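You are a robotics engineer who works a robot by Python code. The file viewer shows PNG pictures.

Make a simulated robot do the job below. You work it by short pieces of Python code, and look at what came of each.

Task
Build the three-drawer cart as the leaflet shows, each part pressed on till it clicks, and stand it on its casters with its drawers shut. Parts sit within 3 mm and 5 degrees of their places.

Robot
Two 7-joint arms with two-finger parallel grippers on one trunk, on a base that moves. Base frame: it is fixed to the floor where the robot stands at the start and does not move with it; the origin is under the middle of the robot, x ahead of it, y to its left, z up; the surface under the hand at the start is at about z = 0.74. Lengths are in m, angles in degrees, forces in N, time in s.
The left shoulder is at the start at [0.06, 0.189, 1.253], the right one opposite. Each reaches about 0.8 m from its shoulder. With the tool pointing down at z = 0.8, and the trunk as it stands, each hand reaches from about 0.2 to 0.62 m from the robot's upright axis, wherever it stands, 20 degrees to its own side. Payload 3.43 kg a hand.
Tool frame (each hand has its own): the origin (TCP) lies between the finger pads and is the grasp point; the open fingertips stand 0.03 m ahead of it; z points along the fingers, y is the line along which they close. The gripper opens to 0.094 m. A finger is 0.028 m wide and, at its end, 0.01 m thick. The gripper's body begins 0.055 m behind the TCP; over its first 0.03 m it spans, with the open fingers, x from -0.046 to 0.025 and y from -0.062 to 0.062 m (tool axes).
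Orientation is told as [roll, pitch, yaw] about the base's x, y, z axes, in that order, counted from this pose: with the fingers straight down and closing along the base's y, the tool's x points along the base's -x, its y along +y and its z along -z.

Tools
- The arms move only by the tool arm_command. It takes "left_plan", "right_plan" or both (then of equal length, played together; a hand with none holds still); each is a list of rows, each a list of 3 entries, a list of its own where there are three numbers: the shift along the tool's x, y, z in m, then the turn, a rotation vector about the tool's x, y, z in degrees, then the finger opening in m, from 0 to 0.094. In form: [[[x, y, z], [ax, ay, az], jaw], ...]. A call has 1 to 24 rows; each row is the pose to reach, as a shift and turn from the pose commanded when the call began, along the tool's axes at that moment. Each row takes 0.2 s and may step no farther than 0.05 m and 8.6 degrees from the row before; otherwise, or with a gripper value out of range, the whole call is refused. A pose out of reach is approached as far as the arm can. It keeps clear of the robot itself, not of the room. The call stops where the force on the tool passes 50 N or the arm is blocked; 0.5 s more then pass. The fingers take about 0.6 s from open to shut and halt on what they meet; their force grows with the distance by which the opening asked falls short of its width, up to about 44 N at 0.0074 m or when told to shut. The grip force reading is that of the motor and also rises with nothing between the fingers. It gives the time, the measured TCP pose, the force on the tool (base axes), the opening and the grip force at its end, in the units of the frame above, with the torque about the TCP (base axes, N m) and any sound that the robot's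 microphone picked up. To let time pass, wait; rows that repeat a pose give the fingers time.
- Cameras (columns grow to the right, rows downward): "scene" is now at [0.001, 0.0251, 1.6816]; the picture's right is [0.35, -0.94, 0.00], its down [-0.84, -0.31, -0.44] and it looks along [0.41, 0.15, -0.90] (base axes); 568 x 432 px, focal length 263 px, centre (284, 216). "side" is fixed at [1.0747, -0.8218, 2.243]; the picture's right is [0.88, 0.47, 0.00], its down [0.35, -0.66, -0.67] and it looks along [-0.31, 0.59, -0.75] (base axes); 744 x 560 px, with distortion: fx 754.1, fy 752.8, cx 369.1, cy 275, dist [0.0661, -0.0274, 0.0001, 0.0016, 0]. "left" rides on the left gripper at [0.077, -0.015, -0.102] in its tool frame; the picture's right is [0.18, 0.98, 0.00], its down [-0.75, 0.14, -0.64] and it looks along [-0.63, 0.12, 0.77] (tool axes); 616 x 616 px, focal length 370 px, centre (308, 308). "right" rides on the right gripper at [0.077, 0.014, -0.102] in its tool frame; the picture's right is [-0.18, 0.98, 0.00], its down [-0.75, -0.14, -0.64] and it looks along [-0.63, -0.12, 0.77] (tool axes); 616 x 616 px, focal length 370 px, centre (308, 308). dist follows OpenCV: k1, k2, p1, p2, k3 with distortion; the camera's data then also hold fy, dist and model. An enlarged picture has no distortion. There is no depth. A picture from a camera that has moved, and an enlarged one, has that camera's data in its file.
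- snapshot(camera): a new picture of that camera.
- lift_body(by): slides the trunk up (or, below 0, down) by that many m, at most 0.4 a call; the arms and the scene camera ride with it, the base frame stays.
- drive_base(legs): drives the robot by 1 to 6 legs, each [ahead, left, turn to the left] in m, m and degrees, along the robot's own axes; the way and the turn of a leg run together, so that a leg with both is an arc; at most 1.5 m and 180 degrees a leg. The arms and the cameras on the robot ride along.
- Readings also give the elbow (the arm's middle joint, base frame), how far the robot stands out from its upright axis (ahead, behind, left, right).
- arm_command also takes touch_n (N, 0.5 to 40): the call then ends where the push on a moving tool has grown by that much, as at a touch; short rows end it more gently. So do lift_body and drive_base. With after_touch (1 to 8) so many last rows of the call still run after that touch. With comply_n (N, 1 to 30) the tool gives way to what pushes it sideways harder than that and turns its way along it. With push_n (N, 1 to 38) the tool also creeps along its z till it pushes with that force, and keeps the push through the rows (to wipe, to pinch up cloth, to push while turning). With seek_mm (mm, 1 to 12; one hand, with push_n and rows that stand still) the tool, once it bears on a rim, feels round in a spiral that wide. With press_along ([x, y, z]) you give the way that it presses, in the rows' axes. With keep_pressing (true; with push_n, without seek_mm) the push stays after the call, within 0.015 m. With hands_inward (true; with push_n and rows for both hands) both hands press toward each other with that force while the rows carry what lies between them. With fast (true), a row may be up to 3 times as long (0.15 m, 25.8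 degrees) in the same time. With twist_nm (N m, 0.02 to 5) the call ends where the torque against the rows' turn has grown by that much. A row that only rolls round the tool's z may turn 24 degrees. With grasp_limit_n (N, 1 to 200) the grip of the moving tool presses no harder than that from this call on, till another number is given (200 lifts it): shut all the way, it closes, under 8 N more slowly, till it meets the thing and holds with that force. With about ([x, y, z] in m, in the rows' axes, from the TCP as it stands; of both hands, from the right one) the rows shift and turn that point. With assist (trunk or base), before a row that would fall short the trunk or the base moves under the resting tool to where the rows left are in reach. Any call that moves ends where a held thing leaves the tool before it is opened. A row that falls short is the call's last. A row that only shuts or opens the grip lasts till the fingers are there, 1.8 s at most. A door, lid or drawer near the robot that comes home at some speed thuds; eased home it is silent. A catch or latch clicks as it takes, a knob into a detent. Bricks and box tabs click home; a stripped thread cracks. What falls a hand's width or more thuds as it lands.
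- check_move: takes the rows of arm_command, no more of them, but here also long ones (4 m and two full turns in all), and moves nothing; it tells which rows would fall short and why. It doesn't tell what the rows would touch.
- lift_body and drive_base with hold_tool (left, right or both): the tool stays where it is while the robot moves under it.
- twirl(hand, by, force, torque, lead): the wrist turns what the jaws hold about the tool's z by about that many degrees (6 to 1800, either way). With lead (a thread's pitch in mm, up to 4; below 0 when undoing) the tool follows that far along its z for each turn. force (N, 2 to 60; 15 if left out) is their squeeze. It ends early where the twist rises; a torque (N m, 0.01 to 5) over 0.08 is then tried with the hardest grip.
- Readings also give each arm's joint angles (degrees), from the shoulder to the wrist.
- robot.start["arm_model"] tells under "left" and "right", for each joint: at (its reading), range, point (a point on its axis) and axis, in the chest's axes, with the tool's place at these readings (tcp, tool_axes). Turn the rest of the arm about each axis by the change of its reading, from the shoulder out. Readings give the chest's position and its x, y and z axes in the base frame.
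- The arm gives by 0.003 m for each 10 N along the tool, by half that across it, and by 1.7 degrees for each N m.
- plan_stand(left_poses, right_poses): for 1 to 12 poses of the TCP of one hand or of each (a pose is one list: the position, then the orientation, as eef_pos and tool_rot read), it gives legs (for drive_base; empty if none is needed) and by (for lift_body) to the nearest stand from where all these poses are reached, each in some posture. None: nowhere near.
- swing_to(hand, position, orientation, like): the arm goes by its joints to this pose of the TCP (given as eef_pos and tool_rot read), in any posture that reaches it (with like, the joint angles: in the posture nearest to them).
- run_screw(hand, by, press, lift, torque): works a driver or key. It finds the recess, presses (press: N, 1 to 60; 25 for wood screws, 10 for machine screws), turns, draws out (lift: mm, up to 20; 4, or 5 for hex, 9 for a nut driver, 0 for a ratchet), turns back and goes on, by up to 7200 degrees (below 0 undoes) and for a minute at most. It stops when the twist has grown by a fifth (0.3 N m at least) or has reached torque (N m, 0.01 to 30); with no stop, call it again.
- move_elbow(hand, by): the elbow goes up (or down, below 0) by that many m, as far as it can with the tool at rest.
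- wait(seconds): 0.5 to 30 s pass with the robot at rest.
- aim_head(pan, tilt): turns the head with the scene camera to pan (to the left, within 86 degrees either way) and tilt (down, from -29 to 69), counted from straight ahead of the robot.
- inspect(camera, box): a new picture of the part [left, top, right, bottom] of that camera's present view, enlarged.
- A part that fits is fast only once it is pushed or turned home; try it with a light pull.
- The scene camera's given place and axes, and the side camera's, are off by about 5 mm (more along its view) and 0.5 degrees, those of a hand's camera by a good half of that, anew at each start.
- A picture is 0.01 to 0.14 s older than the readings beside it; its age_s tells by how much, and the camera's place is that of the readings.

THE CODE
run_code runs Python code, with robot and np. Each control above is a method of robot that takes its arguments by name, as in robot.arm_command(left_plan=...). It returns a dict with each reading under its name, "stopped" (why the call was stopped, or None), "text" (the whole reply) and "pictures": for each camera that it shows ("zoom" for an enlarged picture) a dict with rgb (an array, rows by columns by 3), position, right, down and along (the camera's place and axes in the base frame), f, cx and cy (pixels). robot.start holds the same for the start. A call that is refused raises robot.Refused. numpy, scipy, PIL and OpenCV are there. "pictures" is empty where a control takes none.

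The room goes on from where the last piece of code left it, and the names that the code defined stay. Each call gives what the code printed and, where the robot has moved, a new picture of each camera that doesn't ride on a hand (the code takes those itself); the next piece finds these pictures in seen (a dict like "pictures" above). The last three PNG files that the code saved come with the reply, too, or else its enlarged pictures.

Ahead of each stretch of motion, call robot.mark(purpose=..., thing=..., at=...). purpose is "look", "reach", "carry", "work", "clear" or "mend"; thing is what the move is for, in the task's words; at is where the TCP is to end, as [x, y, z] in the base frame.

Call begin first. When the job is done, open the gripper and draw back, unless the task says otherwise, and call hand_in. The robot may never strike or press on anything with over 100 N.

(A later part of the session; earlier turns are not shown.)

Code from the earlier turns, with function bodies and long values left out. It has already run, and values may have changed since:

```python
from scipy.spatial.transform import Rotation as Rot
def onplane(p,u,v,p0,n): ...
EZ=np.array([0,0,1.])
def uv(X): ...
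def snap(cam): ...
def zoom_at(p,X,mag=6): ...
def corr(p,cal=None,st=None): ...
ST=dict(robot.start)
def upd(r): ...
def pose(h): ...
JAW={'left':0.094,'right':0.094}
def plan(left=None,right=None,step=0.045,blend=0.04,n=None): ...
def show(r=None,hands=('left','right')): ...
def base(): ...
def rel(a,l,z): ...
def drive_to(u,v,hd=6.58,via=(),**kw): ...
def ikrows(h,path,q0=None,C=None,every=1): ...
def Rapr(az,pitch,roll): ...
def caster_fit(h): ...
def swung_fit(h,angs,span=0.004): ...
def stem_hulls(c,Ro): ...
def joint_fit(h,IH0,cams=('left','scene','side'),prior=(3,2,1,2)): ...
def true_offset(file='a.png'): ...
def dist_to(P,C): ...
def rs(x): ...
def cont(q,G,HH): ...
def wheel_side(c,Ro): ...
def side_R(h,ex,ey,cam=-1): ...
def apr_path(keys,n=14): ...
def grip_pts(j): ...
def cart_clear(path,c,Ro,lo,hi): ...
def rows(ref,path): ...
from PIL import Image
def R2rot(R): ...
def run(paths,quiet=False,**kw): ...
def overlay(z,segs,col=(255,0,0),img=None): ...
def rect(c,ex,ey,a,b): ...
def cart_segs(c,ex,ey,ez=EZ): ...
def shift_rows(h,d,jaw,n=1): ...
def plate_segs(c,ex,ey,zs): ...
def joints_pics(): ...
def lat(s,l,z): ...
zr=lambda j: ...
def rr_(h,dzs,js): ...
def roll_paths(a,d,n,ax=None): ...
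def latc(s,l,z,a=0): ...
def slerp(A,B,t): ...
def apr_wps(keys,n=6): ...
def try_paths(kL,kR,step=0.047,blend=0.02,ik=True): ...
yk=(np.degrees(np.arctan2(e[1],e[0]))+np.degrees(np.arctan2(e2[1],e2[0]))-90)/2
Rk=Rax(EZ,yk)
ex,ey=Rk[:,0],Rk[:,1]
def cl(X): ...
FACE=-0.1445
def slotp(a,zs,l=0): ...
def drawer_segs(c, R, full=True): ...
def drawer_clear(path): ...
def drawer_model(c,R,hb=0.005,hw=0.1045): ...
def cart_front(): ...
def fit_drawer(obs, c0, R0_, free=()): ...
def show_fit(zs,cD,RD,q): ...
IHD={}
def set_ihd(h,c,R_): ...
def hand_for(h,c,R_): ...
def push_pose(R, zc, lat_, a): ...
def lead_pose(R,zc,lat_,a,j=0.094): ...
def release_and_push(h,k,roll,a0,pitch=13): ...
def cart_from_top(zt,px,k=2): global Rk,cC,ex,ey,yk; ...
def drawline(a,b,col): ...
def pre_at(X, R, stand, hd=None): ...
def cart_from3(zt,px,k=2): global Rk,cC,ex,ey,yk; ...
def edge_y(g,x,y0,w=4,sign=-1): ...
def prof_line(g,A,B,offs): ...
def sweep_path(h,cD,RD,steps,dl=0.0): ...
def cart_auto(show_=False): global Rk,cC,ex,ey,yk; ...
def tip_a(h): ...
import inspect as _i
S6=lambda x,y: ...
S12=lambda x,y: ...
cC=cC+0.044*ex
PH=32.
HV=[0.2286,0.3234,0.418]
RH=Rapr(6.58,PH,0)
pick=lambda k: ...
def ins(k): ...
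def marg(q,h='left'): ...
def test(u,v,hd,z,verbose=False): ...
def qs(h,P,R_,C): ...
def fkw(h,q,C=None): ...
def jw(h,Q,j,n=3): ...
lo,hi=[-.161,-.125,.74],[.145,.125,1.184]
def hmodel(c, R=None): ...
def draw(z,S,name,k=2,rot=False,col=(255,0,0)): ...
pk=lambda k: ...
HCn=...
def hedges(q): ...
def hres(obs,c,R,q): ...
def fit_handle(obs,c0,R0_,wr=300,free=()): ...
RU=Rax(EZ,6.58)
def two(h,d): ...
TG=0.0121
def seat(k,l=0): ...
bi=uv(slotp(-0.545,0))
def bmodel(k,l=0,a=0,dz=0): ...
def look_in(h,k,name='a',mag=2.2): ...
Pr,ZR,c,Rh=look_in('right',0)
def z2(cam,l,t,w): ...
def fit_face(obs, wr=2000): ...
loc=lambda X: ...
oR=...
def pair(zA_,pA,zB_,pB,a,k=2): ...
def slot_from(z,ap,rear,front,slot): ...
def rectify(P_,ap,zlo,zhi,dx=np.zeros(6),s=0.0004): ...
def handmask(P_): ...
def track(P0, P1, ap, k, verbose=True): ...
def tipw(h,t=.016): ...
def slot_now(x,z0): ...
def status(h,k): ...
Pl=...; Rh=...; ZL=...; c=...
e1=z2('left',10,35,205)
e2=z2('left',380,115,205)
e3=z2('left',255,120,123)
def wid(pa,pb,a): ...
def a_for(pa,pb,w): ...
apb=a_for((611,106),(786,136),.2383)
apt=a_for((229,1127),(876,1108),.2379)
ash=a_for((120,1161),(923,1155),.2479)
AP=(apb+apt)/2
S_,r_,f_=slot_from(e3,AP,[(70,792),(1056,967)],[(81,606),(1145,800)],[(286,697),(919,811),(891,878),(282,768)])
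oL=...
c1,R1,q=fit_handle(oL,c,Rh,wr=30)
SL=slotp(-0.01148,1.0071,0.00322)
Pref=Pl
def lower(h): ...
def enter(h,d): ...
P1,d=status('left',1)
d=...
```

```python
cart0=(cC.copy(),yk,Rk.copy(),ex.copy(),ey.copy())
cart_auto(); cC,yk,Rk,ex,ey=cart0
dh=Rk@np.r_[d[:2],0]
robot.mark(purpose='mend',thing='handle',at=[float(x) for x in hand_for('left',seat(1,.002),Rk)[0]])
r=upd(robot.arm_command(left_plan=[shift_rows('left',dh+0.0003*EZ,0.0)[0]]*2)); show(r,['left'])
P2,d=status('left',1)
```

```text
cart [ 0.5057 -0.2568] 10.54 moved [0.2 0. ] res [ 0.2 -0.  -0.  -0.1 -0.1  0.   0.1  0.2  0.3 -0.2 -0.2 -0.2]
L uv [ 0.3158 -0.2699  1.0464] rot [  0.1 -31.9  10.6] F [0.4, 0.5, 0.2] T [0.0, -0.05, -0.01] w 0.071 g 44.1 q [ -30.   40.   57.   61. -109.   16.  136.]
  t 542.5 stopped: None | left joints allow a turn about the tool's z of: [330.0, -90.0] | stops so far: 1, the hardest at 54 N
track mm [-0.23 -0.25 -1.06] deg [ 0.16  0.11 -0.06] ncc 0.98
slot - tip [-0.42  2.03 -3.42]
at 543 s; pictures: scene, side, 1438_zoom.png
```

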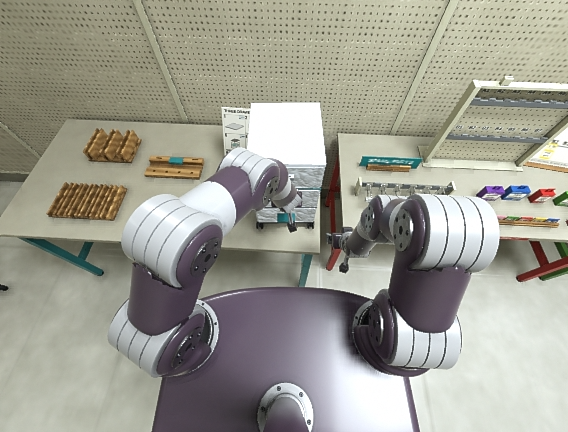

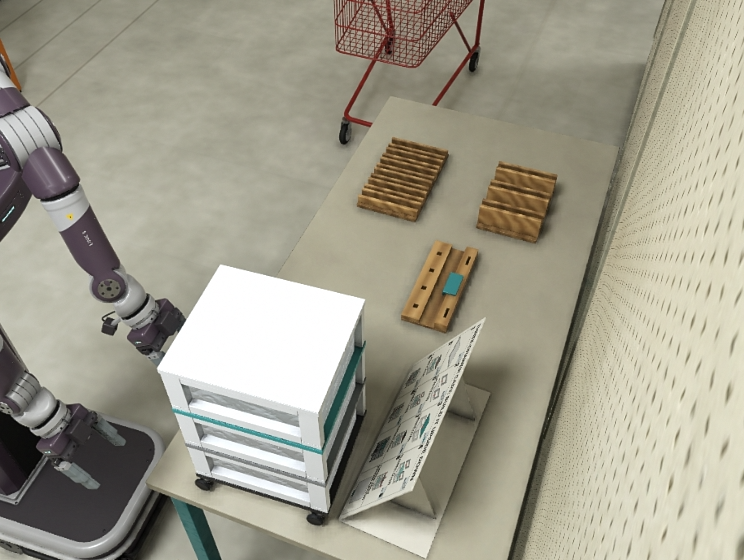

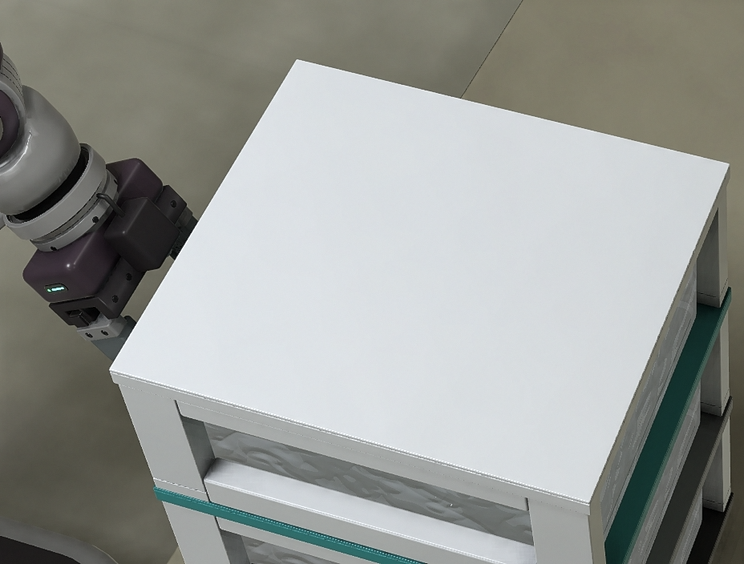

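```python
print([np.round(z['position'],4).tolist() for z in(Pl,ZL,e1,e2,e3)])
p,R=pose('left'); print(p+R@np.array([0.077,-0.015,-0.102]),P2['position'])
for i in range(3):
    s_=robot.snapshot(camera='left'); print(s_.get('left_eef_pos'),s_['pictures']['left']['position'])
def camT(P_):
    z=corr(P_); return np.array(z['position']),np.stack([z['right'],z['down'],z['along']],1)
o,M=camT(ZL); TIPC={'left':M.T@(c1+R1@np.array([TG,0,-.016])-o)}
def status2(h,k,P_=None):
    P_=P_ or snap(h); x,z0=track(Pref,P_,AP,k); o,M=camT(P_); d=Rk.T@(slot_now(x,z0)-(o+M@TIPC[h])); print('slot - tip',np.round(d*1000,2)); return P_,d
for P_ in(Pl,P1,P2): status2('left',1,P_)
P3,d=status2('left',1)
```

```text
[[0.2285, -0.2663, 1.1189], [0.2285, -0.2663, 1.1189], [0.2285, -0.2663, 1.1189], [0.2285, -0.2663, 1.1189], [0.2285, -0.2663, 1.1189]]
[ 0.2302 -0.2688  1.0923] [ 0.2297 -0.2672  1.0912]
None [ 0.2297 -0.2672  1.0912]
None [ 0.2297 -0.2672  1.0912]
None [ 0.2297 -0.2672  1.0912]
track mm [0. 0. 0.] deg [0. 0. 0.] ncc 1.00
slot - tip [  1.14   1.67 -29.37]
track mm [ 1.12 -0.72 -0.6 ] deg [0.12 0.1  0.  ] ncc 0.99
slot - tip [-0.46 -0.31 -5.08]
track mm [-0.23 -0.25 -1.06] deg [ 0.16  0.11 -0.06] ncc 0.98
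slot - tip [ 0.    2.21 -2.63]
track mm [-0.23 -0.25 -1.06] deg [ 0.16  0.11 -0.07] ncc 0.98
slot - tip [-0.    2.22 -2.63]
at 543 s; pictures: none, as the robot has not moved
```

```python
dh=Rk@np.r_[d[:2],0]
r=upd(robot.arm_command(left_plan=[shift_rows('left',dh-0.0005*EZ,0.0)[0]])); show(r,['left'])
P4,d=status2('left',1)
if np.abs(d[:2]).max()<0.0015:
    robot.mark(purpose='work',thing='handle',at=[float(x) for x in hand_for('left',seat(1,.002),Rk)[0]])
    r=enter('left',d); P5,d=status2('left',1)
    Image.fromarray(np.hstack([P4['rgb'],P5['rgb']])).save('a.png')
```

```text
L uv [ 0.3147 -0.2687  1.0467] rot [ -0.1 -32.   10.6] F [-0.2, -0.2, -0.8] T [0.02, 0.01, 0.02] w 0.071 g 44.3 q [ -30.   39.   58.   61. -110.   16.  137.]
  t 543.1 stopped: None | left joints allow a turn about the tool's z of: [340.0, -90.0] | stops so far: 1, the hardest at 54 N
track mm [-0.15 -1.53  0.21] deg [ 0.08 -0.01 -0.  ] ncc 0.98
slot - tip [ 1.6   0.6  -2.61]
at 543 s; pictures: scene, side
```

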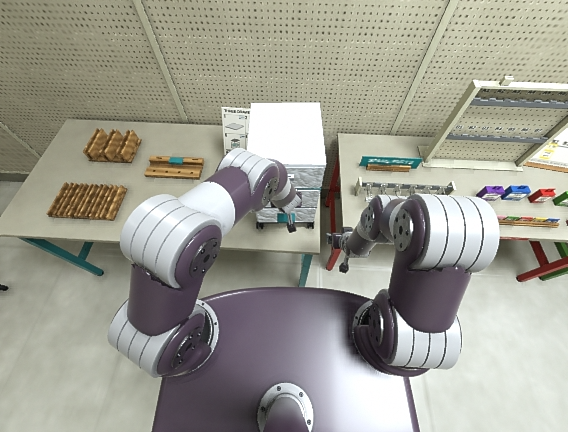

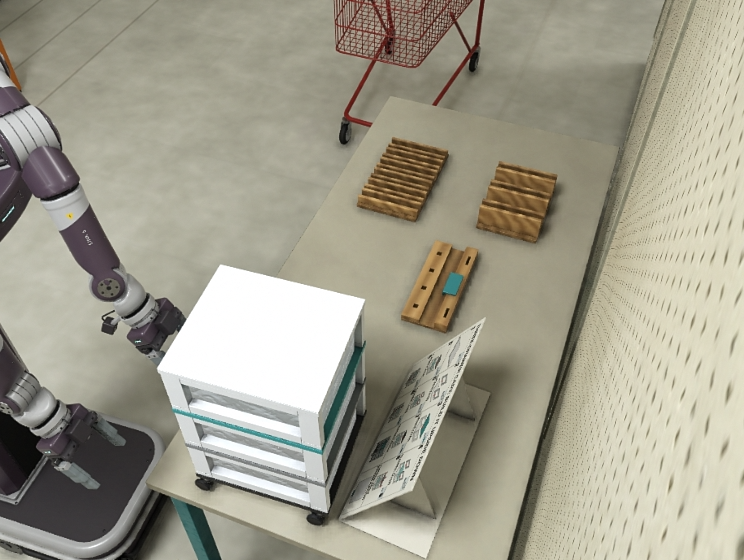

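```python
P4,d=status2('left',1); print(P4.get('age_s'))
```

```text
track mm [-0.15 -1.53  0.21] deg [ 0.08 -0.01 -0.  ] ncc 0.98
slot - tip [ 1.6   0.6  -2.61]
0.081
at 543 s; pictures: none, as the robot has not moved
```

```python
dh=Rk@np.r_[d[:2]*0.8,0]
r=upd(robot.arm_command(left_plan=[shift_rows('left',dh-0.001*EZ,0.0)[0]])); show(r,['left'])
P4,d=status2('left',1)
if np.abs(d[:2]).max()<0.001:
    robot.mark(purpose='work',thing='handle',at=[float(x) for x in hand_for('left',seat(1,.002),Rk)[0]])
    r=enter('left',d*np.array([.7,.7,1])); P5,d=status2('left',1)
    Image.fromarray(np.hstack([P4['rgb'],P5['rgb']])).save('a.png')
```

```text
L uv [ 0.3163 -0.2673  1.0457] rot [  0.1 -31.9  10.6] F [-0.7, 0.0, -0.2] T [-0.01, 0.06, -0.01] w 0.071 g 43.7 q [ -29.   40.   57.   60. -110.   16.  136.]
  t 543.6 stopped: None | left joints allow a turn about the tool's z of: [330.0, -90.0] | stops so far: 1, the hardest at 54 N
track mm [ 0.43 -1.52 -0.5 ] deg [ 0.12  0.07 -0.11] ncc 0.98
slot - tip [ 0.28  0.26 -1.54]
L uv [ 0.3176 -0.2662  1.035 ] rot [  0.  -31.9  10.7] F [0.8, -0.5, 0.4] T [-0.02, -0.01, -0.01] w 0.071 g 44.7 q [ -29.   41.   58.   58. -110.   16.  137.]
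  t 545.8 stopped: stopped in row 7 (left hand): the force on the tool changed by as much as was asked; the commanded pose now lies on the row's line, as far along as the tool got | left joints allow a turn about the tool's z of: [340.0, -90.0] | stops so far: 1, the hardest at 54 N | stopped in row 7 (left hand): the force on the tool changed by as much as was asked; the commanded pose now lies on the row's line, as far along as the tool got
Traceback (most recent call last):
  File "code234", line 6, in <module>
    r=enter('left',d*np.array([.7,.7,1])); P5,d=status2('left',1)
                                                ~~~~~~~^^^^^^^^^^
  File "code231", line 9, in status2
    P_=P_ or snap(h); x,z0=track(Pref,P_,AP,k); o,M=camT(P_); d=Rk.T@(slot_now(x,z0)-(o+M@TIPC[h])); print('slot - tip',np.round(d*1000,2)); return P_,d
                           ~~~~~^^^^^^^^^^^^^^
  File "code223", line 26, in track
    s=least_squares(f,np.zeros(6),jac=jac,loss='soft_l1',f_scale=0.3,x_scale=1e-3,max_nfev=40)
ValueError: Residuals are not finite in the initial point.
at 546 s; pictures: scene, side
```

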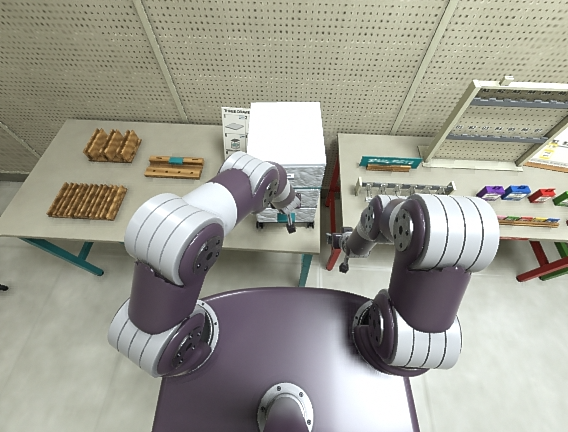

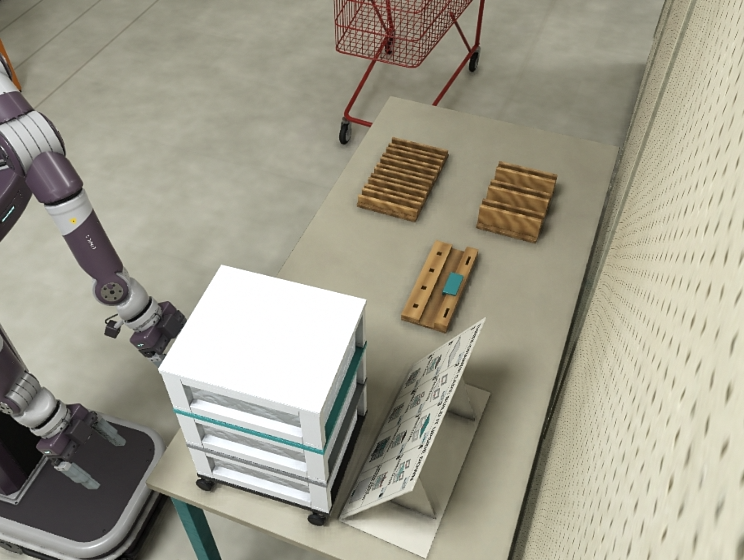

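```python
src=_i.getsource(track).replace("I=np.log(I+5)","I=np.log(np.maximum(I,0)+5)"); exec(src)
P5,d=status2('left',1)
Image.fromarray(np.hstack([P4['rgb'],P5['rgb']])).save('a.png')
```

```text
track mm [ 3.48 -1.06 -1.32] deg [0.13 0.05 0.1 ] ncc 0.96
slot - tip [ 0.89 -0.32  8.25]
at 546 s; pictures: a.png
```

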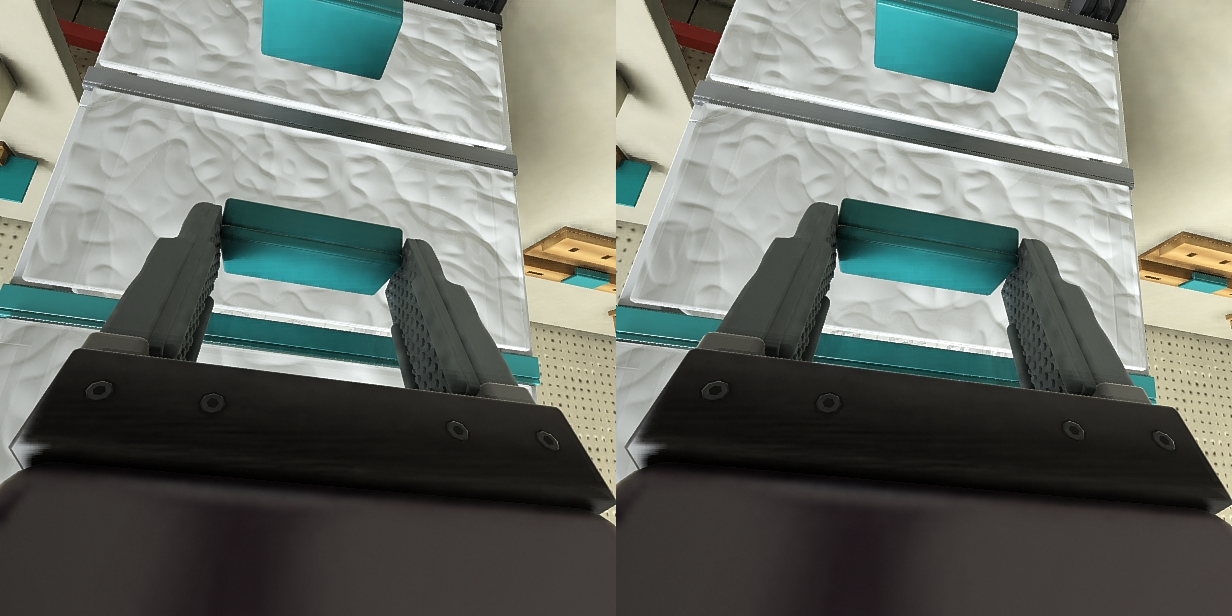

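```python
rw=[shift_rows('left',-z/1000*EZ+a/1000*ex,0.0)[0] for z,a in((1.2,0),(2.4,-.2),(3.6,-.4),(4.8,-.6),(6,-.8),(7.2,-1.0),(8.4,-1.2))]
r=upd(robot.arm_command(left_plan=rw,touch_n=21)); show(r,['left'])
P6,d=status2('left',1)
Image.fromarray(np.hstack([P5['rgb'],P6['rgb']])).save('a.png')
```

```text
L uv [ 0.3163 -0.2686  1.0345] rot [ -0.2 -33.   10.6] F [-1.0, -2.1, 12.7] T [0.03, -0.39, -0.06] w 0.071 g 44.8 q [ -29.   41.   61.   56. -112.   17.  139.]
  t 547.6 stopped: None | left joints allow a turn about the tool's z of: [340.0, -90.0] | heard: snap | stops so far: 1, the hardest at 54 N
track mm [ 3.69 -1.42 -0.7 ] deg [ 0.15 -0.83  0.06] ncc 0.97
slot - tip [ 1.04 -0.02  9.47]
at 548 s; pictures: scene, side, a.png
```

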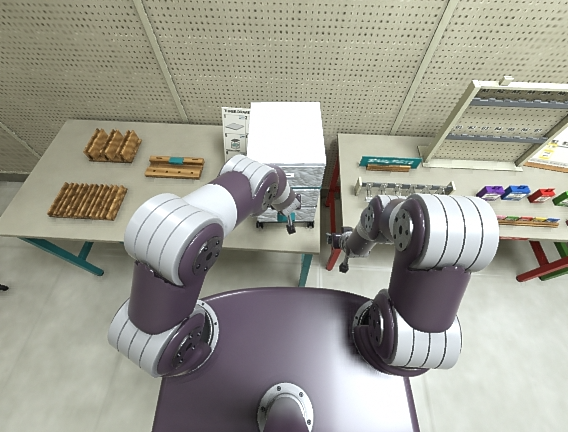

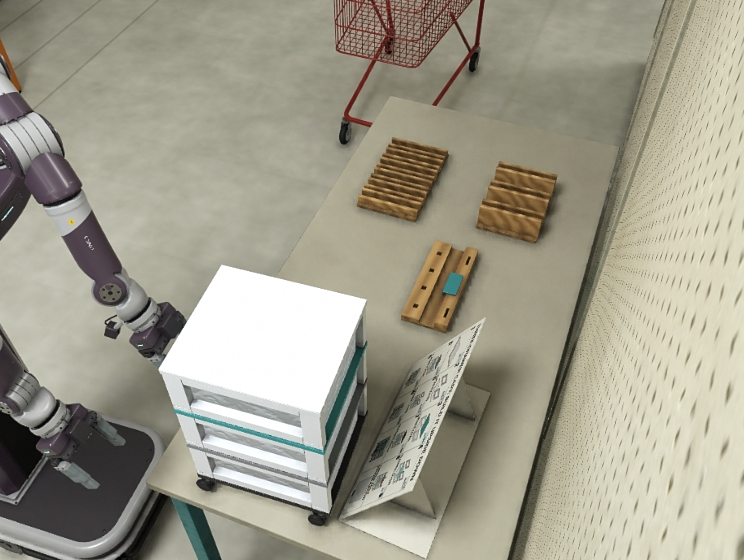

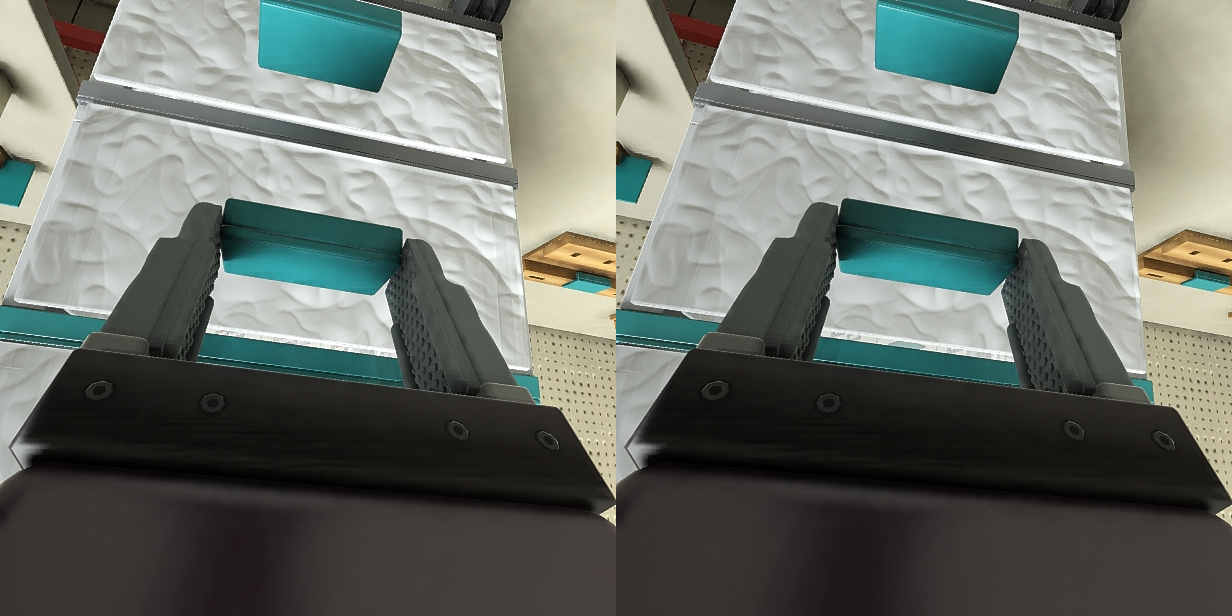

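```python
cR1,RR1,_=fit_handle(oR,slotp(-0.0225,0.9295,0.001),Rk,wr=30)
o,M=camT(ZR); HCAM=M.T@(cR1-o); print(HCAM)
pr_,Rr_=pose('right'); pl_,Rl_=pose('left'); hd=base()[1]
pre=[(pl_+0.003*EZ,Rl_,0.08),(pl_+0.006*EZ,Rl_,0.09)]
JAW['left']=0.09
wl=[(pl_+0.012*EZ-0.012*ex,Rl_,0.09),(pl_+0.025*EZ-0.06*ex,Rl_,0.088),(rel(0.415,0.195,1.06),Rapr(hd+22,PH,0),0.082)]
PL_=plan(left=wl,step=0.04,blend=0.025)['left']; PL_=[(p+0.006*EZ,R,j) for p,R,j in PL_]
PR_=plan(right=[(rel(0.43,-0.01,0.885),Rapr(hd,PH,0),0.082)],step=0.04)['right']
LL=pre+PL_+[PL_[-1]]*1; RR=[(pr_,Rr_,0.082)]*(len(LL)-len(PR_))+PR_
bt=[round(float(np.linalg.norm((a[0]+grip_pts(.09)@a[1].T)[:,None]-(b[0]+grip_pts(.09)@b[1].T)[None],axis=2).min()),3) for a,b in zip(LL,RR)]; print(bt)
print([round(float((a[0]-b[0])@ey),3) for a,b in zip(LL,RR)], cart_clear(RR[-1:],cC*np.array([1,1,0]),Rk,[-.185,-.125,.74],hi))
c=robot.check_move(left_plan=rows(pose('left'),LL),right_plan=rows(pose('right'),RR)); print(c['text'][:500])
ikrows('left',LL,every=3)
if 'every row' in c['text'] and min(bt)>0.035:
    robot.mark(purpose='clear',thing='handle',at=[float(x) for x in LL[-1][0]])
    r=run({'left':LL,'right':RR})
    if not r.get('bad'):
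        sc=snap('scene'); zF=zoom_at(sc,slotp(0,1.0),5.5); im=Image.fromarray(zF['rgb']); im.resize((im.width*2,im.height*2),Image.LANCZOS).save('a.png')
        robot.mark(purpose='reach',thing='handle',at=[float(x) for x in pick(1)])
        r=drive_to(0.185,HV[1]+0.01,6.58,via=[(-0.2,0.04,8.0)])
        Pr=snap('right'); ZR2=zoom_at(Pr,HCn[1],2.5); draw(ZR2,hmodel(HCn[1]),'b')
```

```text
res [ 0.13  0.11  0.07  0.12 -0.12  0.04 -0.05 -0.03] rot [ 0.08 -0.32 -0.07] {}
[ 0.0025 -0.0175  0.1591]
[0.105, 0.105, 0.101, 0.09, 0.103, 0.124, 0.125, 0.125, 0.127, 0.119, 0.108, 0.101]
[0.204, 0.204, 0.204, 0.204, 0.222, 0.246, 0.247, 0.246, 0.244, 0.231, 0.214, 0.205] [np.float64(0.053)]
every row is in reach
0 [ -29.   40.   61.   56. -112.   17.  139.] 0.0
3 [ -32.   28.   70.   62. -115.   19.  144.] 0.0
6 [ -24.   12.   86.   67. -123.   21.  155.] 0.0
9 [  -9.    3.   94.   68. -131.   20.  159.] 0.0
11 [  -7.    2.   95.   68. -132.   20.  160.] 0.0
L uv [ 0.2132 -0.0753  1.0595] rot [  0.7 -31.2  31.7] F [0.2, 0.7, -0.6] T [0.01, 0.01, 0.02] w 0.0833 g 0.1 q [  -8.    7.   88.   73. -134.   22.  162.]
R uv [ 0.2402 -0.2786  0.8854] rot [  0.  -32.1  10.3] F [-0.9, -0.8, 0.1] T [-0.01, -0.02, 0.0] w 0.0832 g 0.0 q [-34.  66.  63.  43.  43. -26. -10.]
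  t 551.1 stopped: None | left joints allow a turn about the tool's z of: [360.0, -10.0] | right joints allow a turn about the tool's z of: [110.0, -170.0] | stops so far: 1, the hardest at 54 N
legs [[ 0.004  0.338 -2.2  ]
 [ 0.389  0.289 -1.42 ]] -> base uv [0.1644 0.3351 0.    ] 6.9
L uv [0.5856 0.532  1.0605] rot [  0.7 -31.2  28.5] F [0.6, 0.2, 0.3] T [0.0, 0.02, 0.0] w 0.0833 g 0.0 q [  -8.    6.   88.   73. -134.   22.  162.]
R uv [0.5989 0.3262 0.8853] rot [  0. -32.   7.] F [-0.1, 0.8, 0.2] T [-0.03, -0.02, 0.03] w 0.0832 g 0.1 q [-34.  66.  64.  43.  43. -26. -10.]
  t 555.9 stopped: None | stops so far: 1, the hardest at 54 N
at 556 s; pictures: scene, side, a.png, b.png
```

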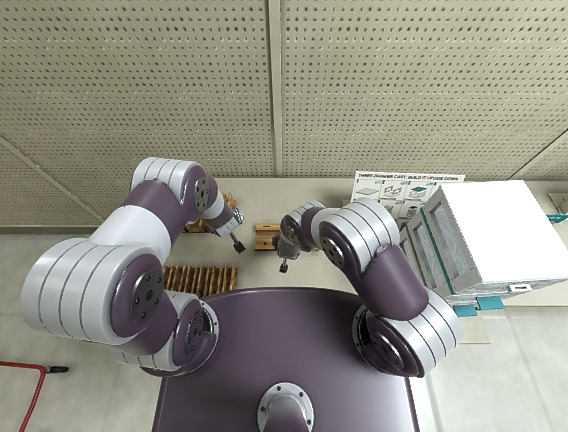

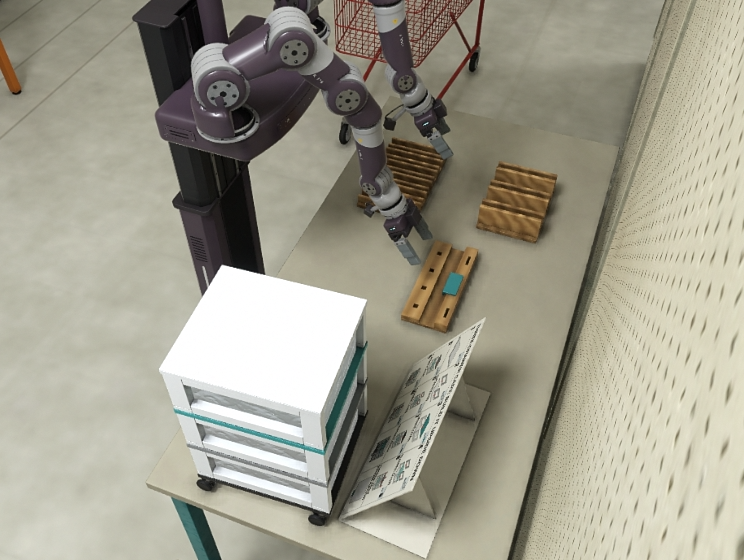

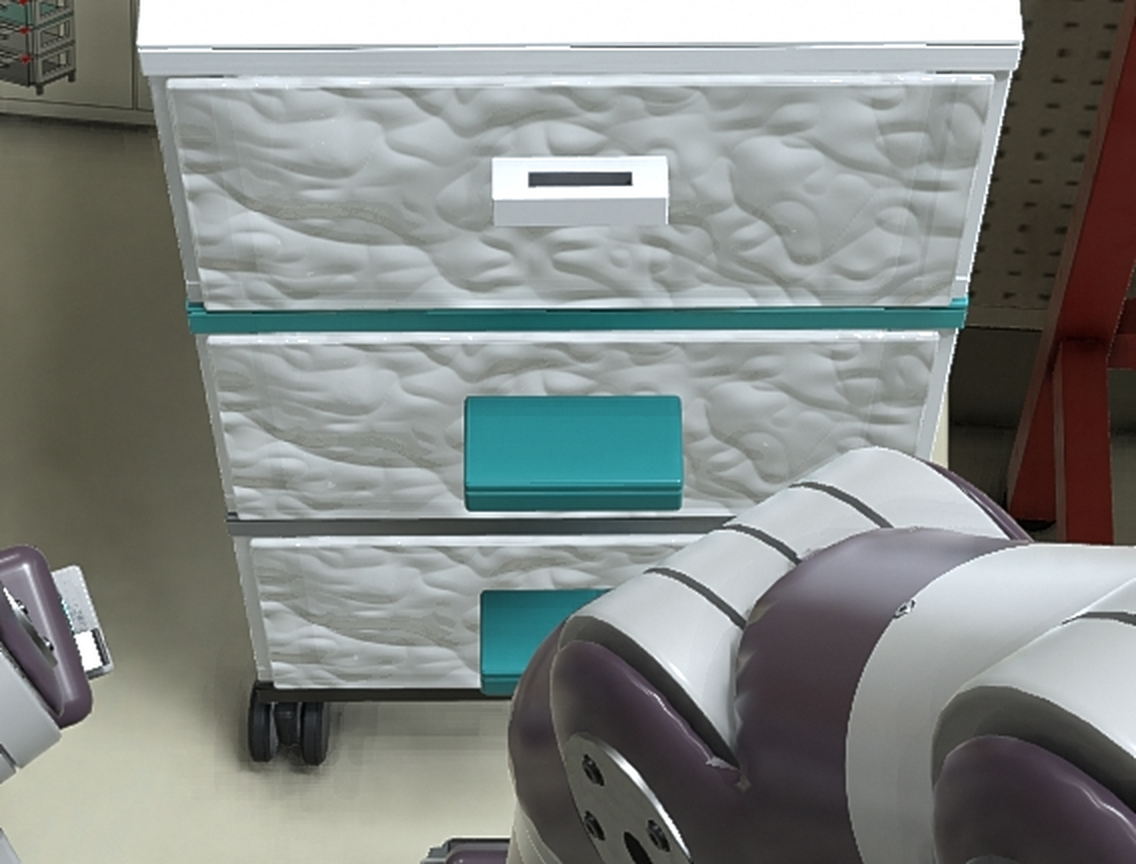

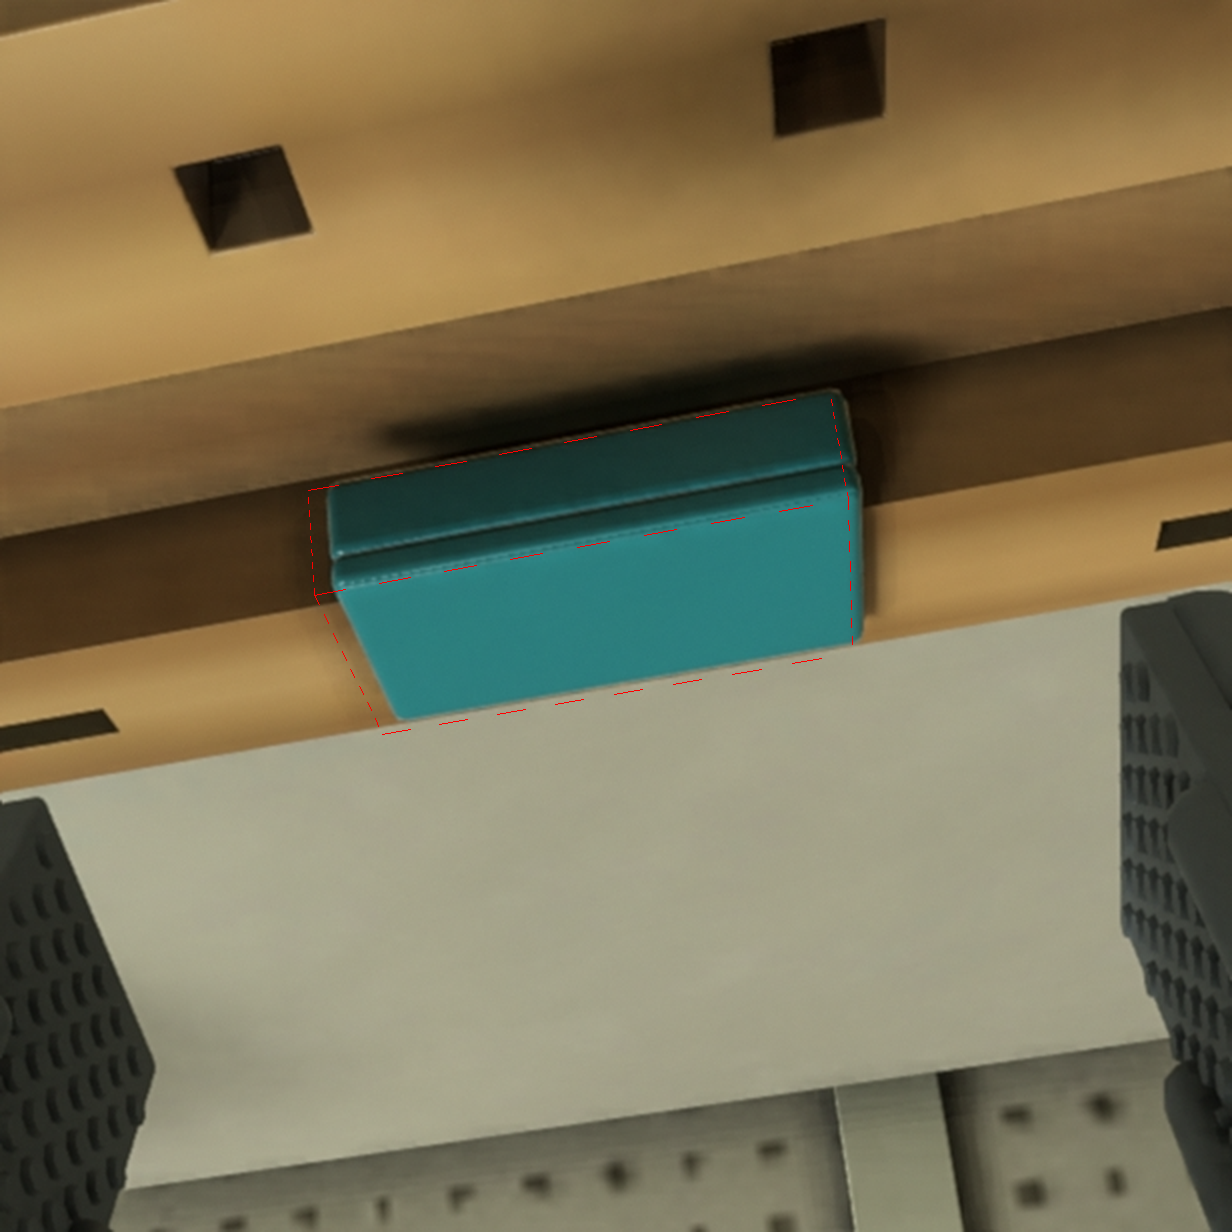

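```python
o3=[(ZR2,2,'lip',(360,479)),(ZR2,2,'lip',(815,393)),(ZR2,2,'far',(430,716)),(ZR2,2,'far',(830,645)),(ZR2,2,'vR',(330,520)),(ZR2,2,'tR',(366,655)),(ZR2,2,'vL',(852,430)),(ZR2,2,'tL',(862,570))]
def grasp_shift(Z_,cH,up=0.0008):
    p,R=pose('right'); o,M=camT(Z_); dR=RH@R.T; tcp=np.array(Z_['position'])-R@np.array([0.077,0.014,-0.102])
    return cH-dR@M@HCAM+dR@(tcp-o)+up*EZ-tcp
cH,_,_=fit_handle(o3,HCn[1],RU); print(uv(cH))
sh=grasp_shift(ZR2,cH); p,R=pose('right'); tg=p+sh; print(uv(tg))
PP=plan(right=[(tg-0.035*RH[:,2],RH,0.084),(tg,RH,0.084)],step=0.025,blend=0.02)
c=robot.check_move(right_plan=rows(pose('right'),PP['right'])); print(c['text'][:300]); ikrows('right',PP['right'],every=3)
if 'every row' in c['text']:
    r=run(PP)
    Pr=snap('right'); ZR3=zoom_at(Pr,cH,2); o,M=camT(ZR3); cwant=o+M@HCAM; draw(ZR3,hmodel(cwant),'a')
```

```text
res [ 0.    0.06  0.16 -0.13 -0.15  0.13  0.08 -0.11] rot [-0.01 -0.    0.  ] {}
[0.7053 0.3265 0.7732]
[0.6794 0.3238 0.7949]
every row is in reach
0 [-34.  68.  61.  42.  44. -25. -12.] 0.0
3 [-29.  90.  40.  34.  51. -20. -24.] 0.0
6 [-27. 111.  15.  33.  63. -16. -38.] 0.0
R uv [0.6798 0.3229 0.7945] rot [  0.  -31.8   6.4] F [-0.8, -2.1, 3.2] T [0.15, 0.03, 0.02] w 0.0829 g 0.1 q [-27. 110.  16.  33.  62. -16. -37.]
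  t 557.9 stopped: None | right joints allow a turn about the tool's z of: [100.0, -10.0] | stops so far: 1, the hardest at 54 N
at 558 s; pictures: scene, side, a.png
```

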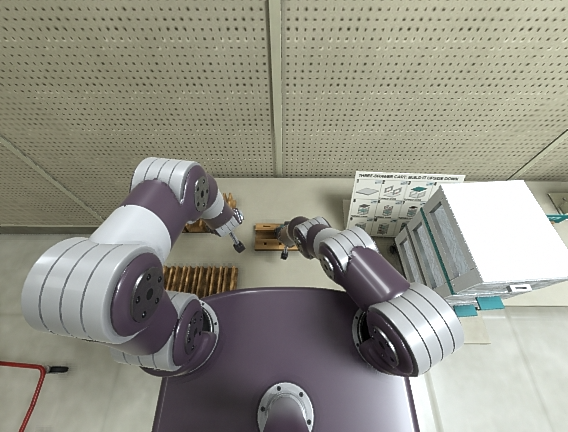

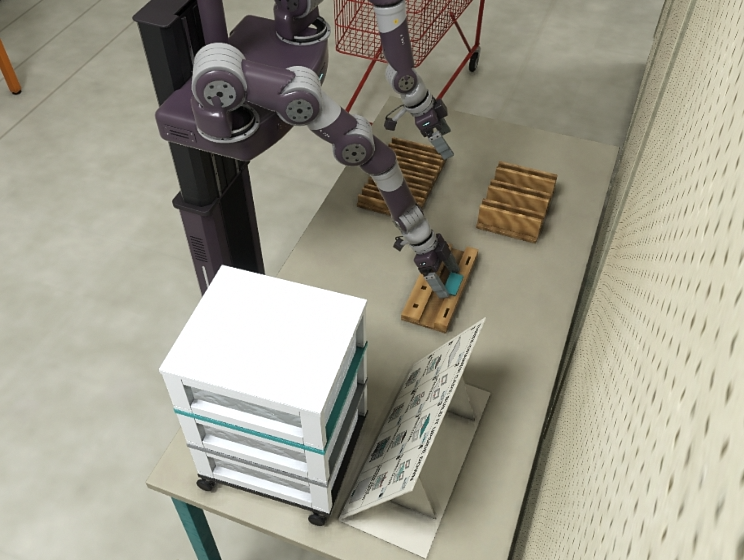

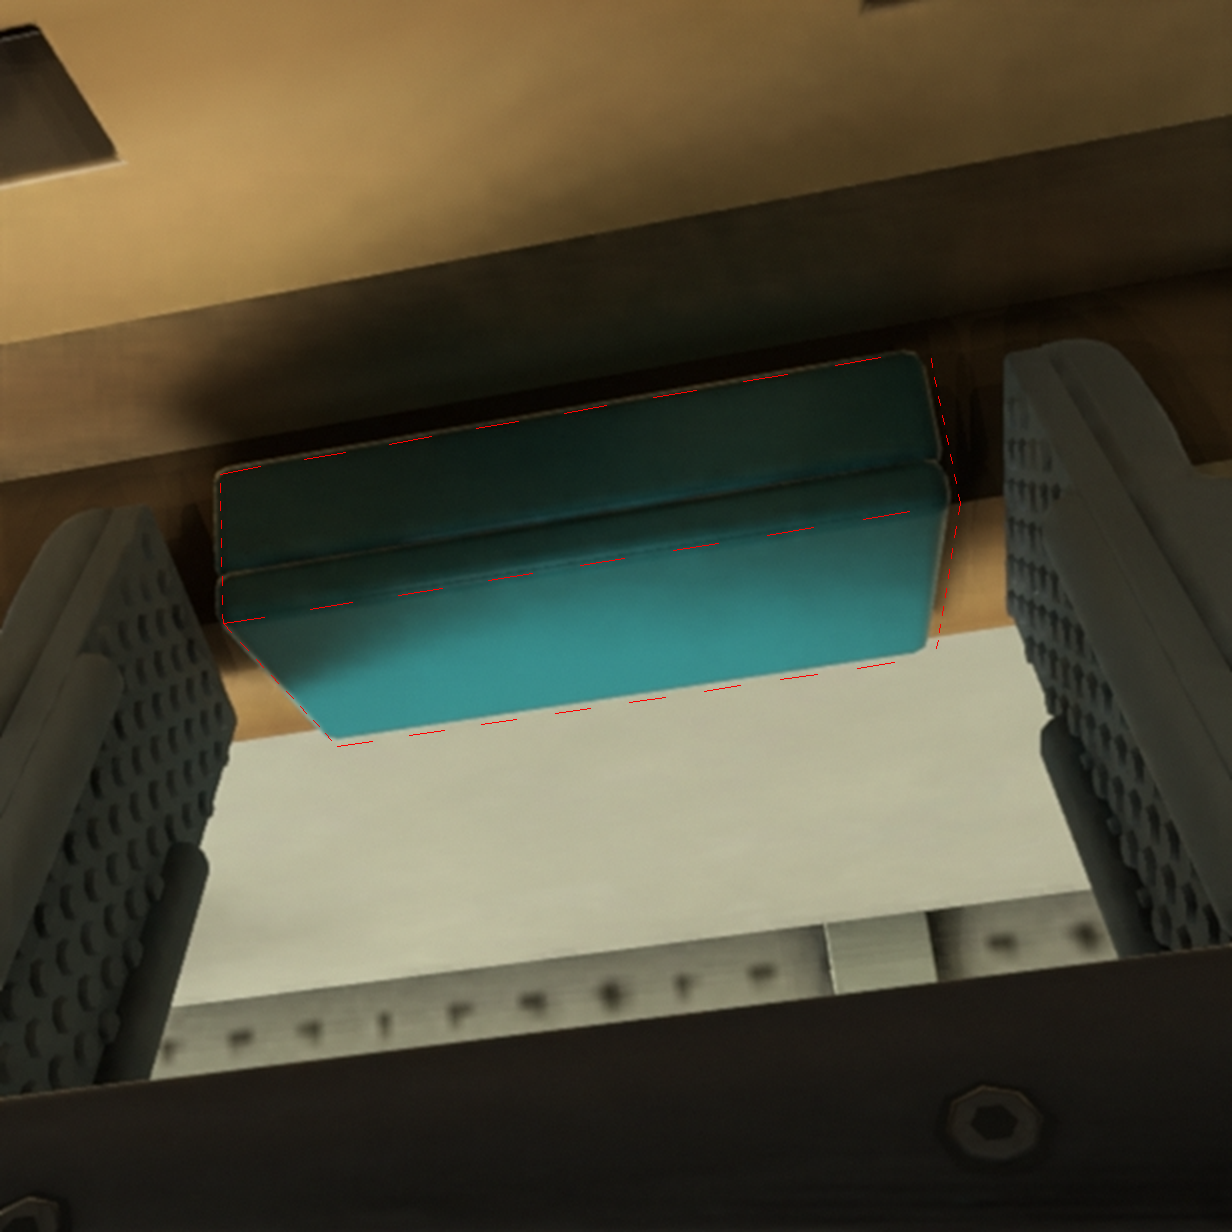

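```python
r=upd(robot.arm_command(right_plan=two('right',RU@np.array([0,-0.0009,0.0005])))); JAW['right']=0.0; show(r,['right'])
if 0.069<ST['right_width']<0.073:
    p,R=pose('right'); bi=uv(slotp(-0.545,0))
    set_ihd('right',p+R@(np.array([0.077,0.014,-0.102])+R.T@(cwant-np.array(ZR3['position']))),RU)
    cRp=pre_at(*hand_for('right',seat(2)+0.045*EZ-0.09*ex,Rk),bi[:2],yk)
    up=[(p+z*EZ,R,0.0) for z in(0.003,0.009,0.019,0.034)]
    ST0=dict(ST); ST['right_eef_pos']=list(p+0.034*EZ)
    rest=plan(right=[(p+0.07*EZ,R,0.0),cRp+(0.0,)],step=0.045,blend=0.03)['right']; ST.update(ST0)
    path=up+rest[1:]
    print(np.round(np.linalg.norm(np.diff([w[0] for w in path],axis=0),axis=1),3))
    c=robot.check_move(right_plan=rows(pose('right'),path)); print(c['text'][:300]); ikrows('right',path,every=3)
    if 'every row' in c['text']:
        robot.mark(purpose='carry',thing='handle',at=[float(x) for x in hand_for('right',seat(2),Rk)[0]])
        r=run({'right':path})
        Pr=snap('right'); Image.fromarray(Pr['rgb']).save('a.png')
```

```text
R uv [0.6808 0.3231 0.7954] rot [  0.2 -32.    6.4] F [-0.9, 0.8, 0.2] T [0.03, -0.01, 0.05] w 0.071 g 44.3 q [-27. 109.  17.  32.  61. -16. -36.]
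  t 559.4 stopped: None | right joints allow a turn about the tool's z of: [110.0, -20.0] | stops so far: 1, the hardest at 54 N
[0.006 0.01  0.015 0.053 0.043 0.043 0.043 0.043 0.043 0.043 0.043 0.029 0.01 ]
every row is in reach
0 [-27. 108.  18.  33.  60. -16. -36.] 0.0
3 [-27.  96.  30.  36.  55. -17. -29.] 0.0
6 [-30.  54.  55.  58.  46. -22. -17.] 0.0
9 [-34.  26.  56.  84.  53. -22. -21.] 0.0
12 [-38.  13.  38. 109.  72. -20. -37.] 0.0
13 [-39.  12.  36. 111.  75. -20. -39.] 0.0
Traceback (most recent call last):
  File "code239", line 14, in <module>
    r=run({'right':path})
  File "code116", line 5, in run
    r=upd(robot.arm_command(**a,**kw))
          ~~~~~~~~~~~~~~~~~^^^^^^^^^^
Refused: row 5 steps farther than a row can; nothing moved
at 559 s; pictures: scene, side
```

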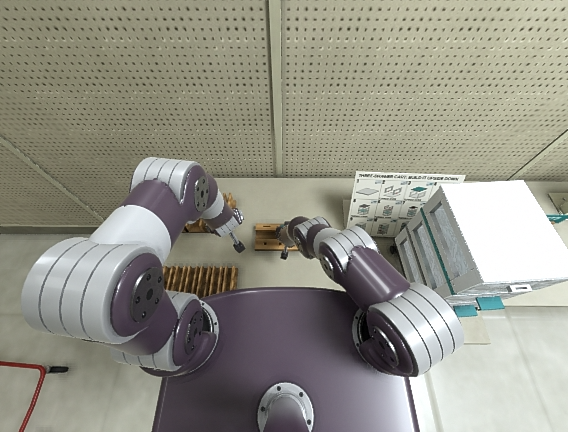

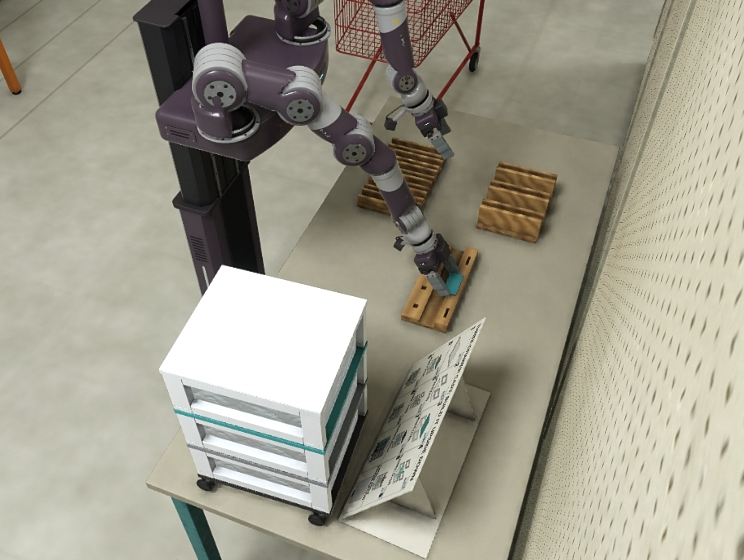

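```python
path=up+[(0.58*up[-1][0]+0.42*rest[1][0],R,0.0)]+rest[1:]
r=run({'right':path})
if not r.get('bad') and ST['right_width']>0.068:
    r=drive_to(bi[0],bi[1],yk,via=[(-0.17,0.06,8.0)])
    cart_auto()
    p,R=pose('right'); c=p+R@IHD['right'][0]; print(cl(c),cl(seat(2)))
    ph,Rh_=hand_for('right',seat(2)+0.043*EZ-0.003*ex,Rk)
    PP=plan(right=[(ph,Rh_,0.0)],step=0.025)
    print(robot.check_move(right_plan=rows(pose('right'),PP['right']))['text'][:200]); ikrows('right',PP['right']+[hand_for('right',seat(2),Rk)],every=2)
    Pr=snap('right'); Image.fromarray(Pr['rgb']).save('a.png')
```

```text
R uv [0.571  0.3356 1.2054] rot [  0.2 -31.9   7.1] F [-0.7, 0.4, 0.4] T [0.02, 0.01, 0.03] w 0.071 g 44.1 q [-38.  10.  39. 110.  75. -20. -40.]
  t 562.9 stopped: None | right joints allow a turn about the tool's z of: [260.0, -150.0] | stops so far: 1, the hardest at 54 N
legs [[-0.338 -0.27   1.1  ]
 [-0.029 -0.363  2.522]] -> base uv [-0.1781 -0.3019  0.    ] 10.7
L uv [ 0.2257 -0.0734  1.0594] rot [  0.6 -31.   32.5] F [-1.0, 0.7, 0.8] T [-0.04, -0.01, -0.03] w 0.0833 g 0.0 q [  -8.    7.   89.   71. -134.   21.  161.]
R uv [ 0.2241 -0.2702  1.2052] rot [ -0.1 -32.   10.9] F [-0.4, 0.4, 0.1] T [0.0, 0.0, -0.01] w 0.071 g 43.6 q [-38.  10.  39. 110.  75. -20. -40.]
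  t 567.6 stopped: None | stops so far: 1, the hardest at 54 N
cart [ 0.5092 -0.2566] 10.61 moved [3.8 0. ] res [ 0.1  0.  -0.  -0.1 -0.   0.1  0.1  0.1  0.2 -0.2 -0.2 -0.1]
[-0.2597  0.0087  1.1836] [-0.1651  0.      1.1381]
every row is in reach
0 [-38.  12.  38. 109.  75. -20. -42.] 0.0
2 [-33.  19.  32. 105.  78. -17. -49.] 0.0
4 [-29.  27.  25. 102.  83. -15. -57.] 0.0
6 [-28.  28.  36.  92.  73. -15. -47.] 0.0
at 568 s; pictures: scene, side, a.png
```

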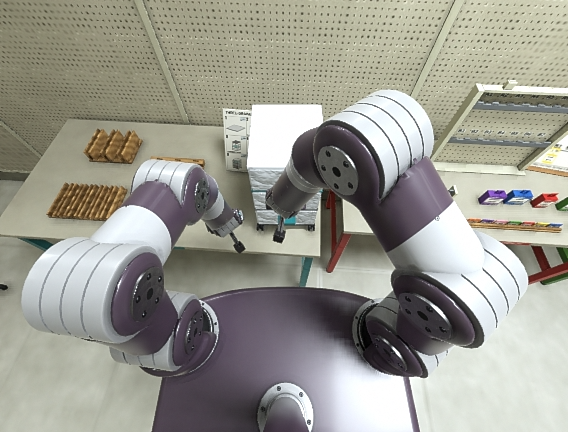

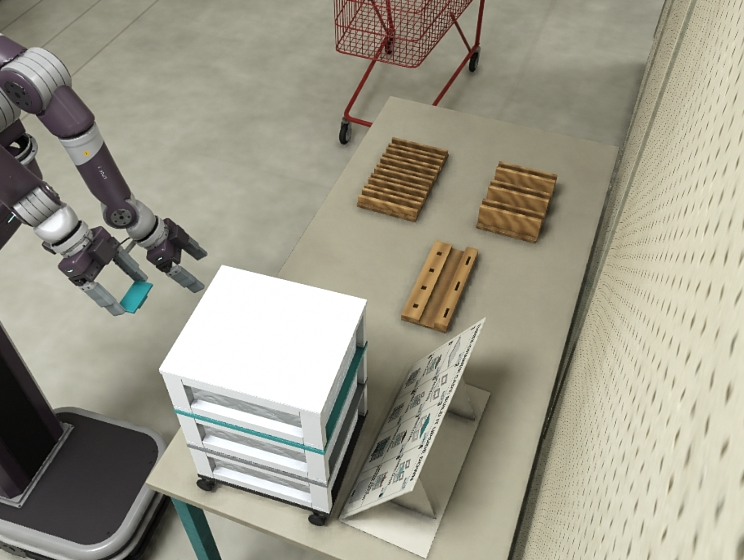

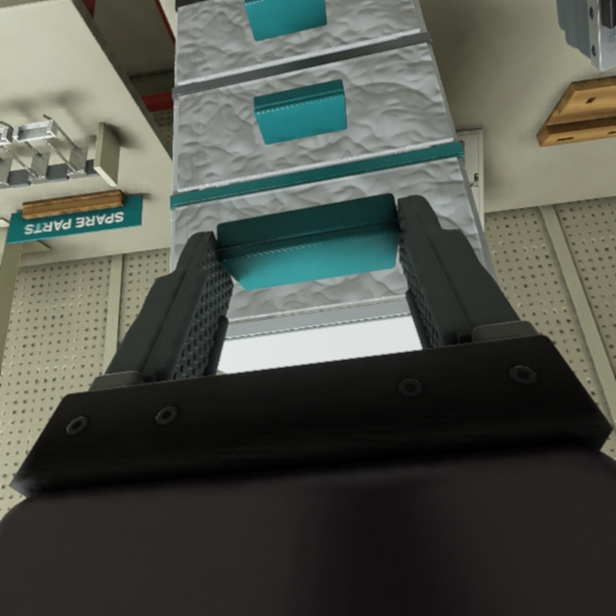

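```python
r=run(PP)
Pr,ZR4,c,Rh=look_in('right',2)
e1=z2('right',70,105,205); e2=z2('right',411,20,205); e3=z2('right',248,110,123)
both=np.hstack([e1['rgb'],e2['rgb']]); im=Image.fromarray(e1['rgb']); im.resize((im.width*2,im.height*2),Image.LANCZOS).save('b.png')
im=Image.fromarray(e2['rgb']); im.resize((im.width*2,im.height*2),Image.LANCZOS).save('c.png')
```

```text
R uv [ 0.3153 -0.2756  1.2031] rot [  0.6 -32.1  10. ] F [-0.6, -0.5, 0.1] T [0.04, -0.02, 0.0] w 0.071 g 43.6 q [-28.  27.  24. 102.  82. -14. -57.]
  t 569.2 stopped: None | right joints allow a turn about the tool's z of: [290.0, -120.0] | stops so far: 1, the hardest at 54 N
handle [-0.1691 -0.0032  1.1815] [ 0.34 -0.1  -0.22]
at 569 s; pictures: scene, side, a.png, b.png, c.png
```

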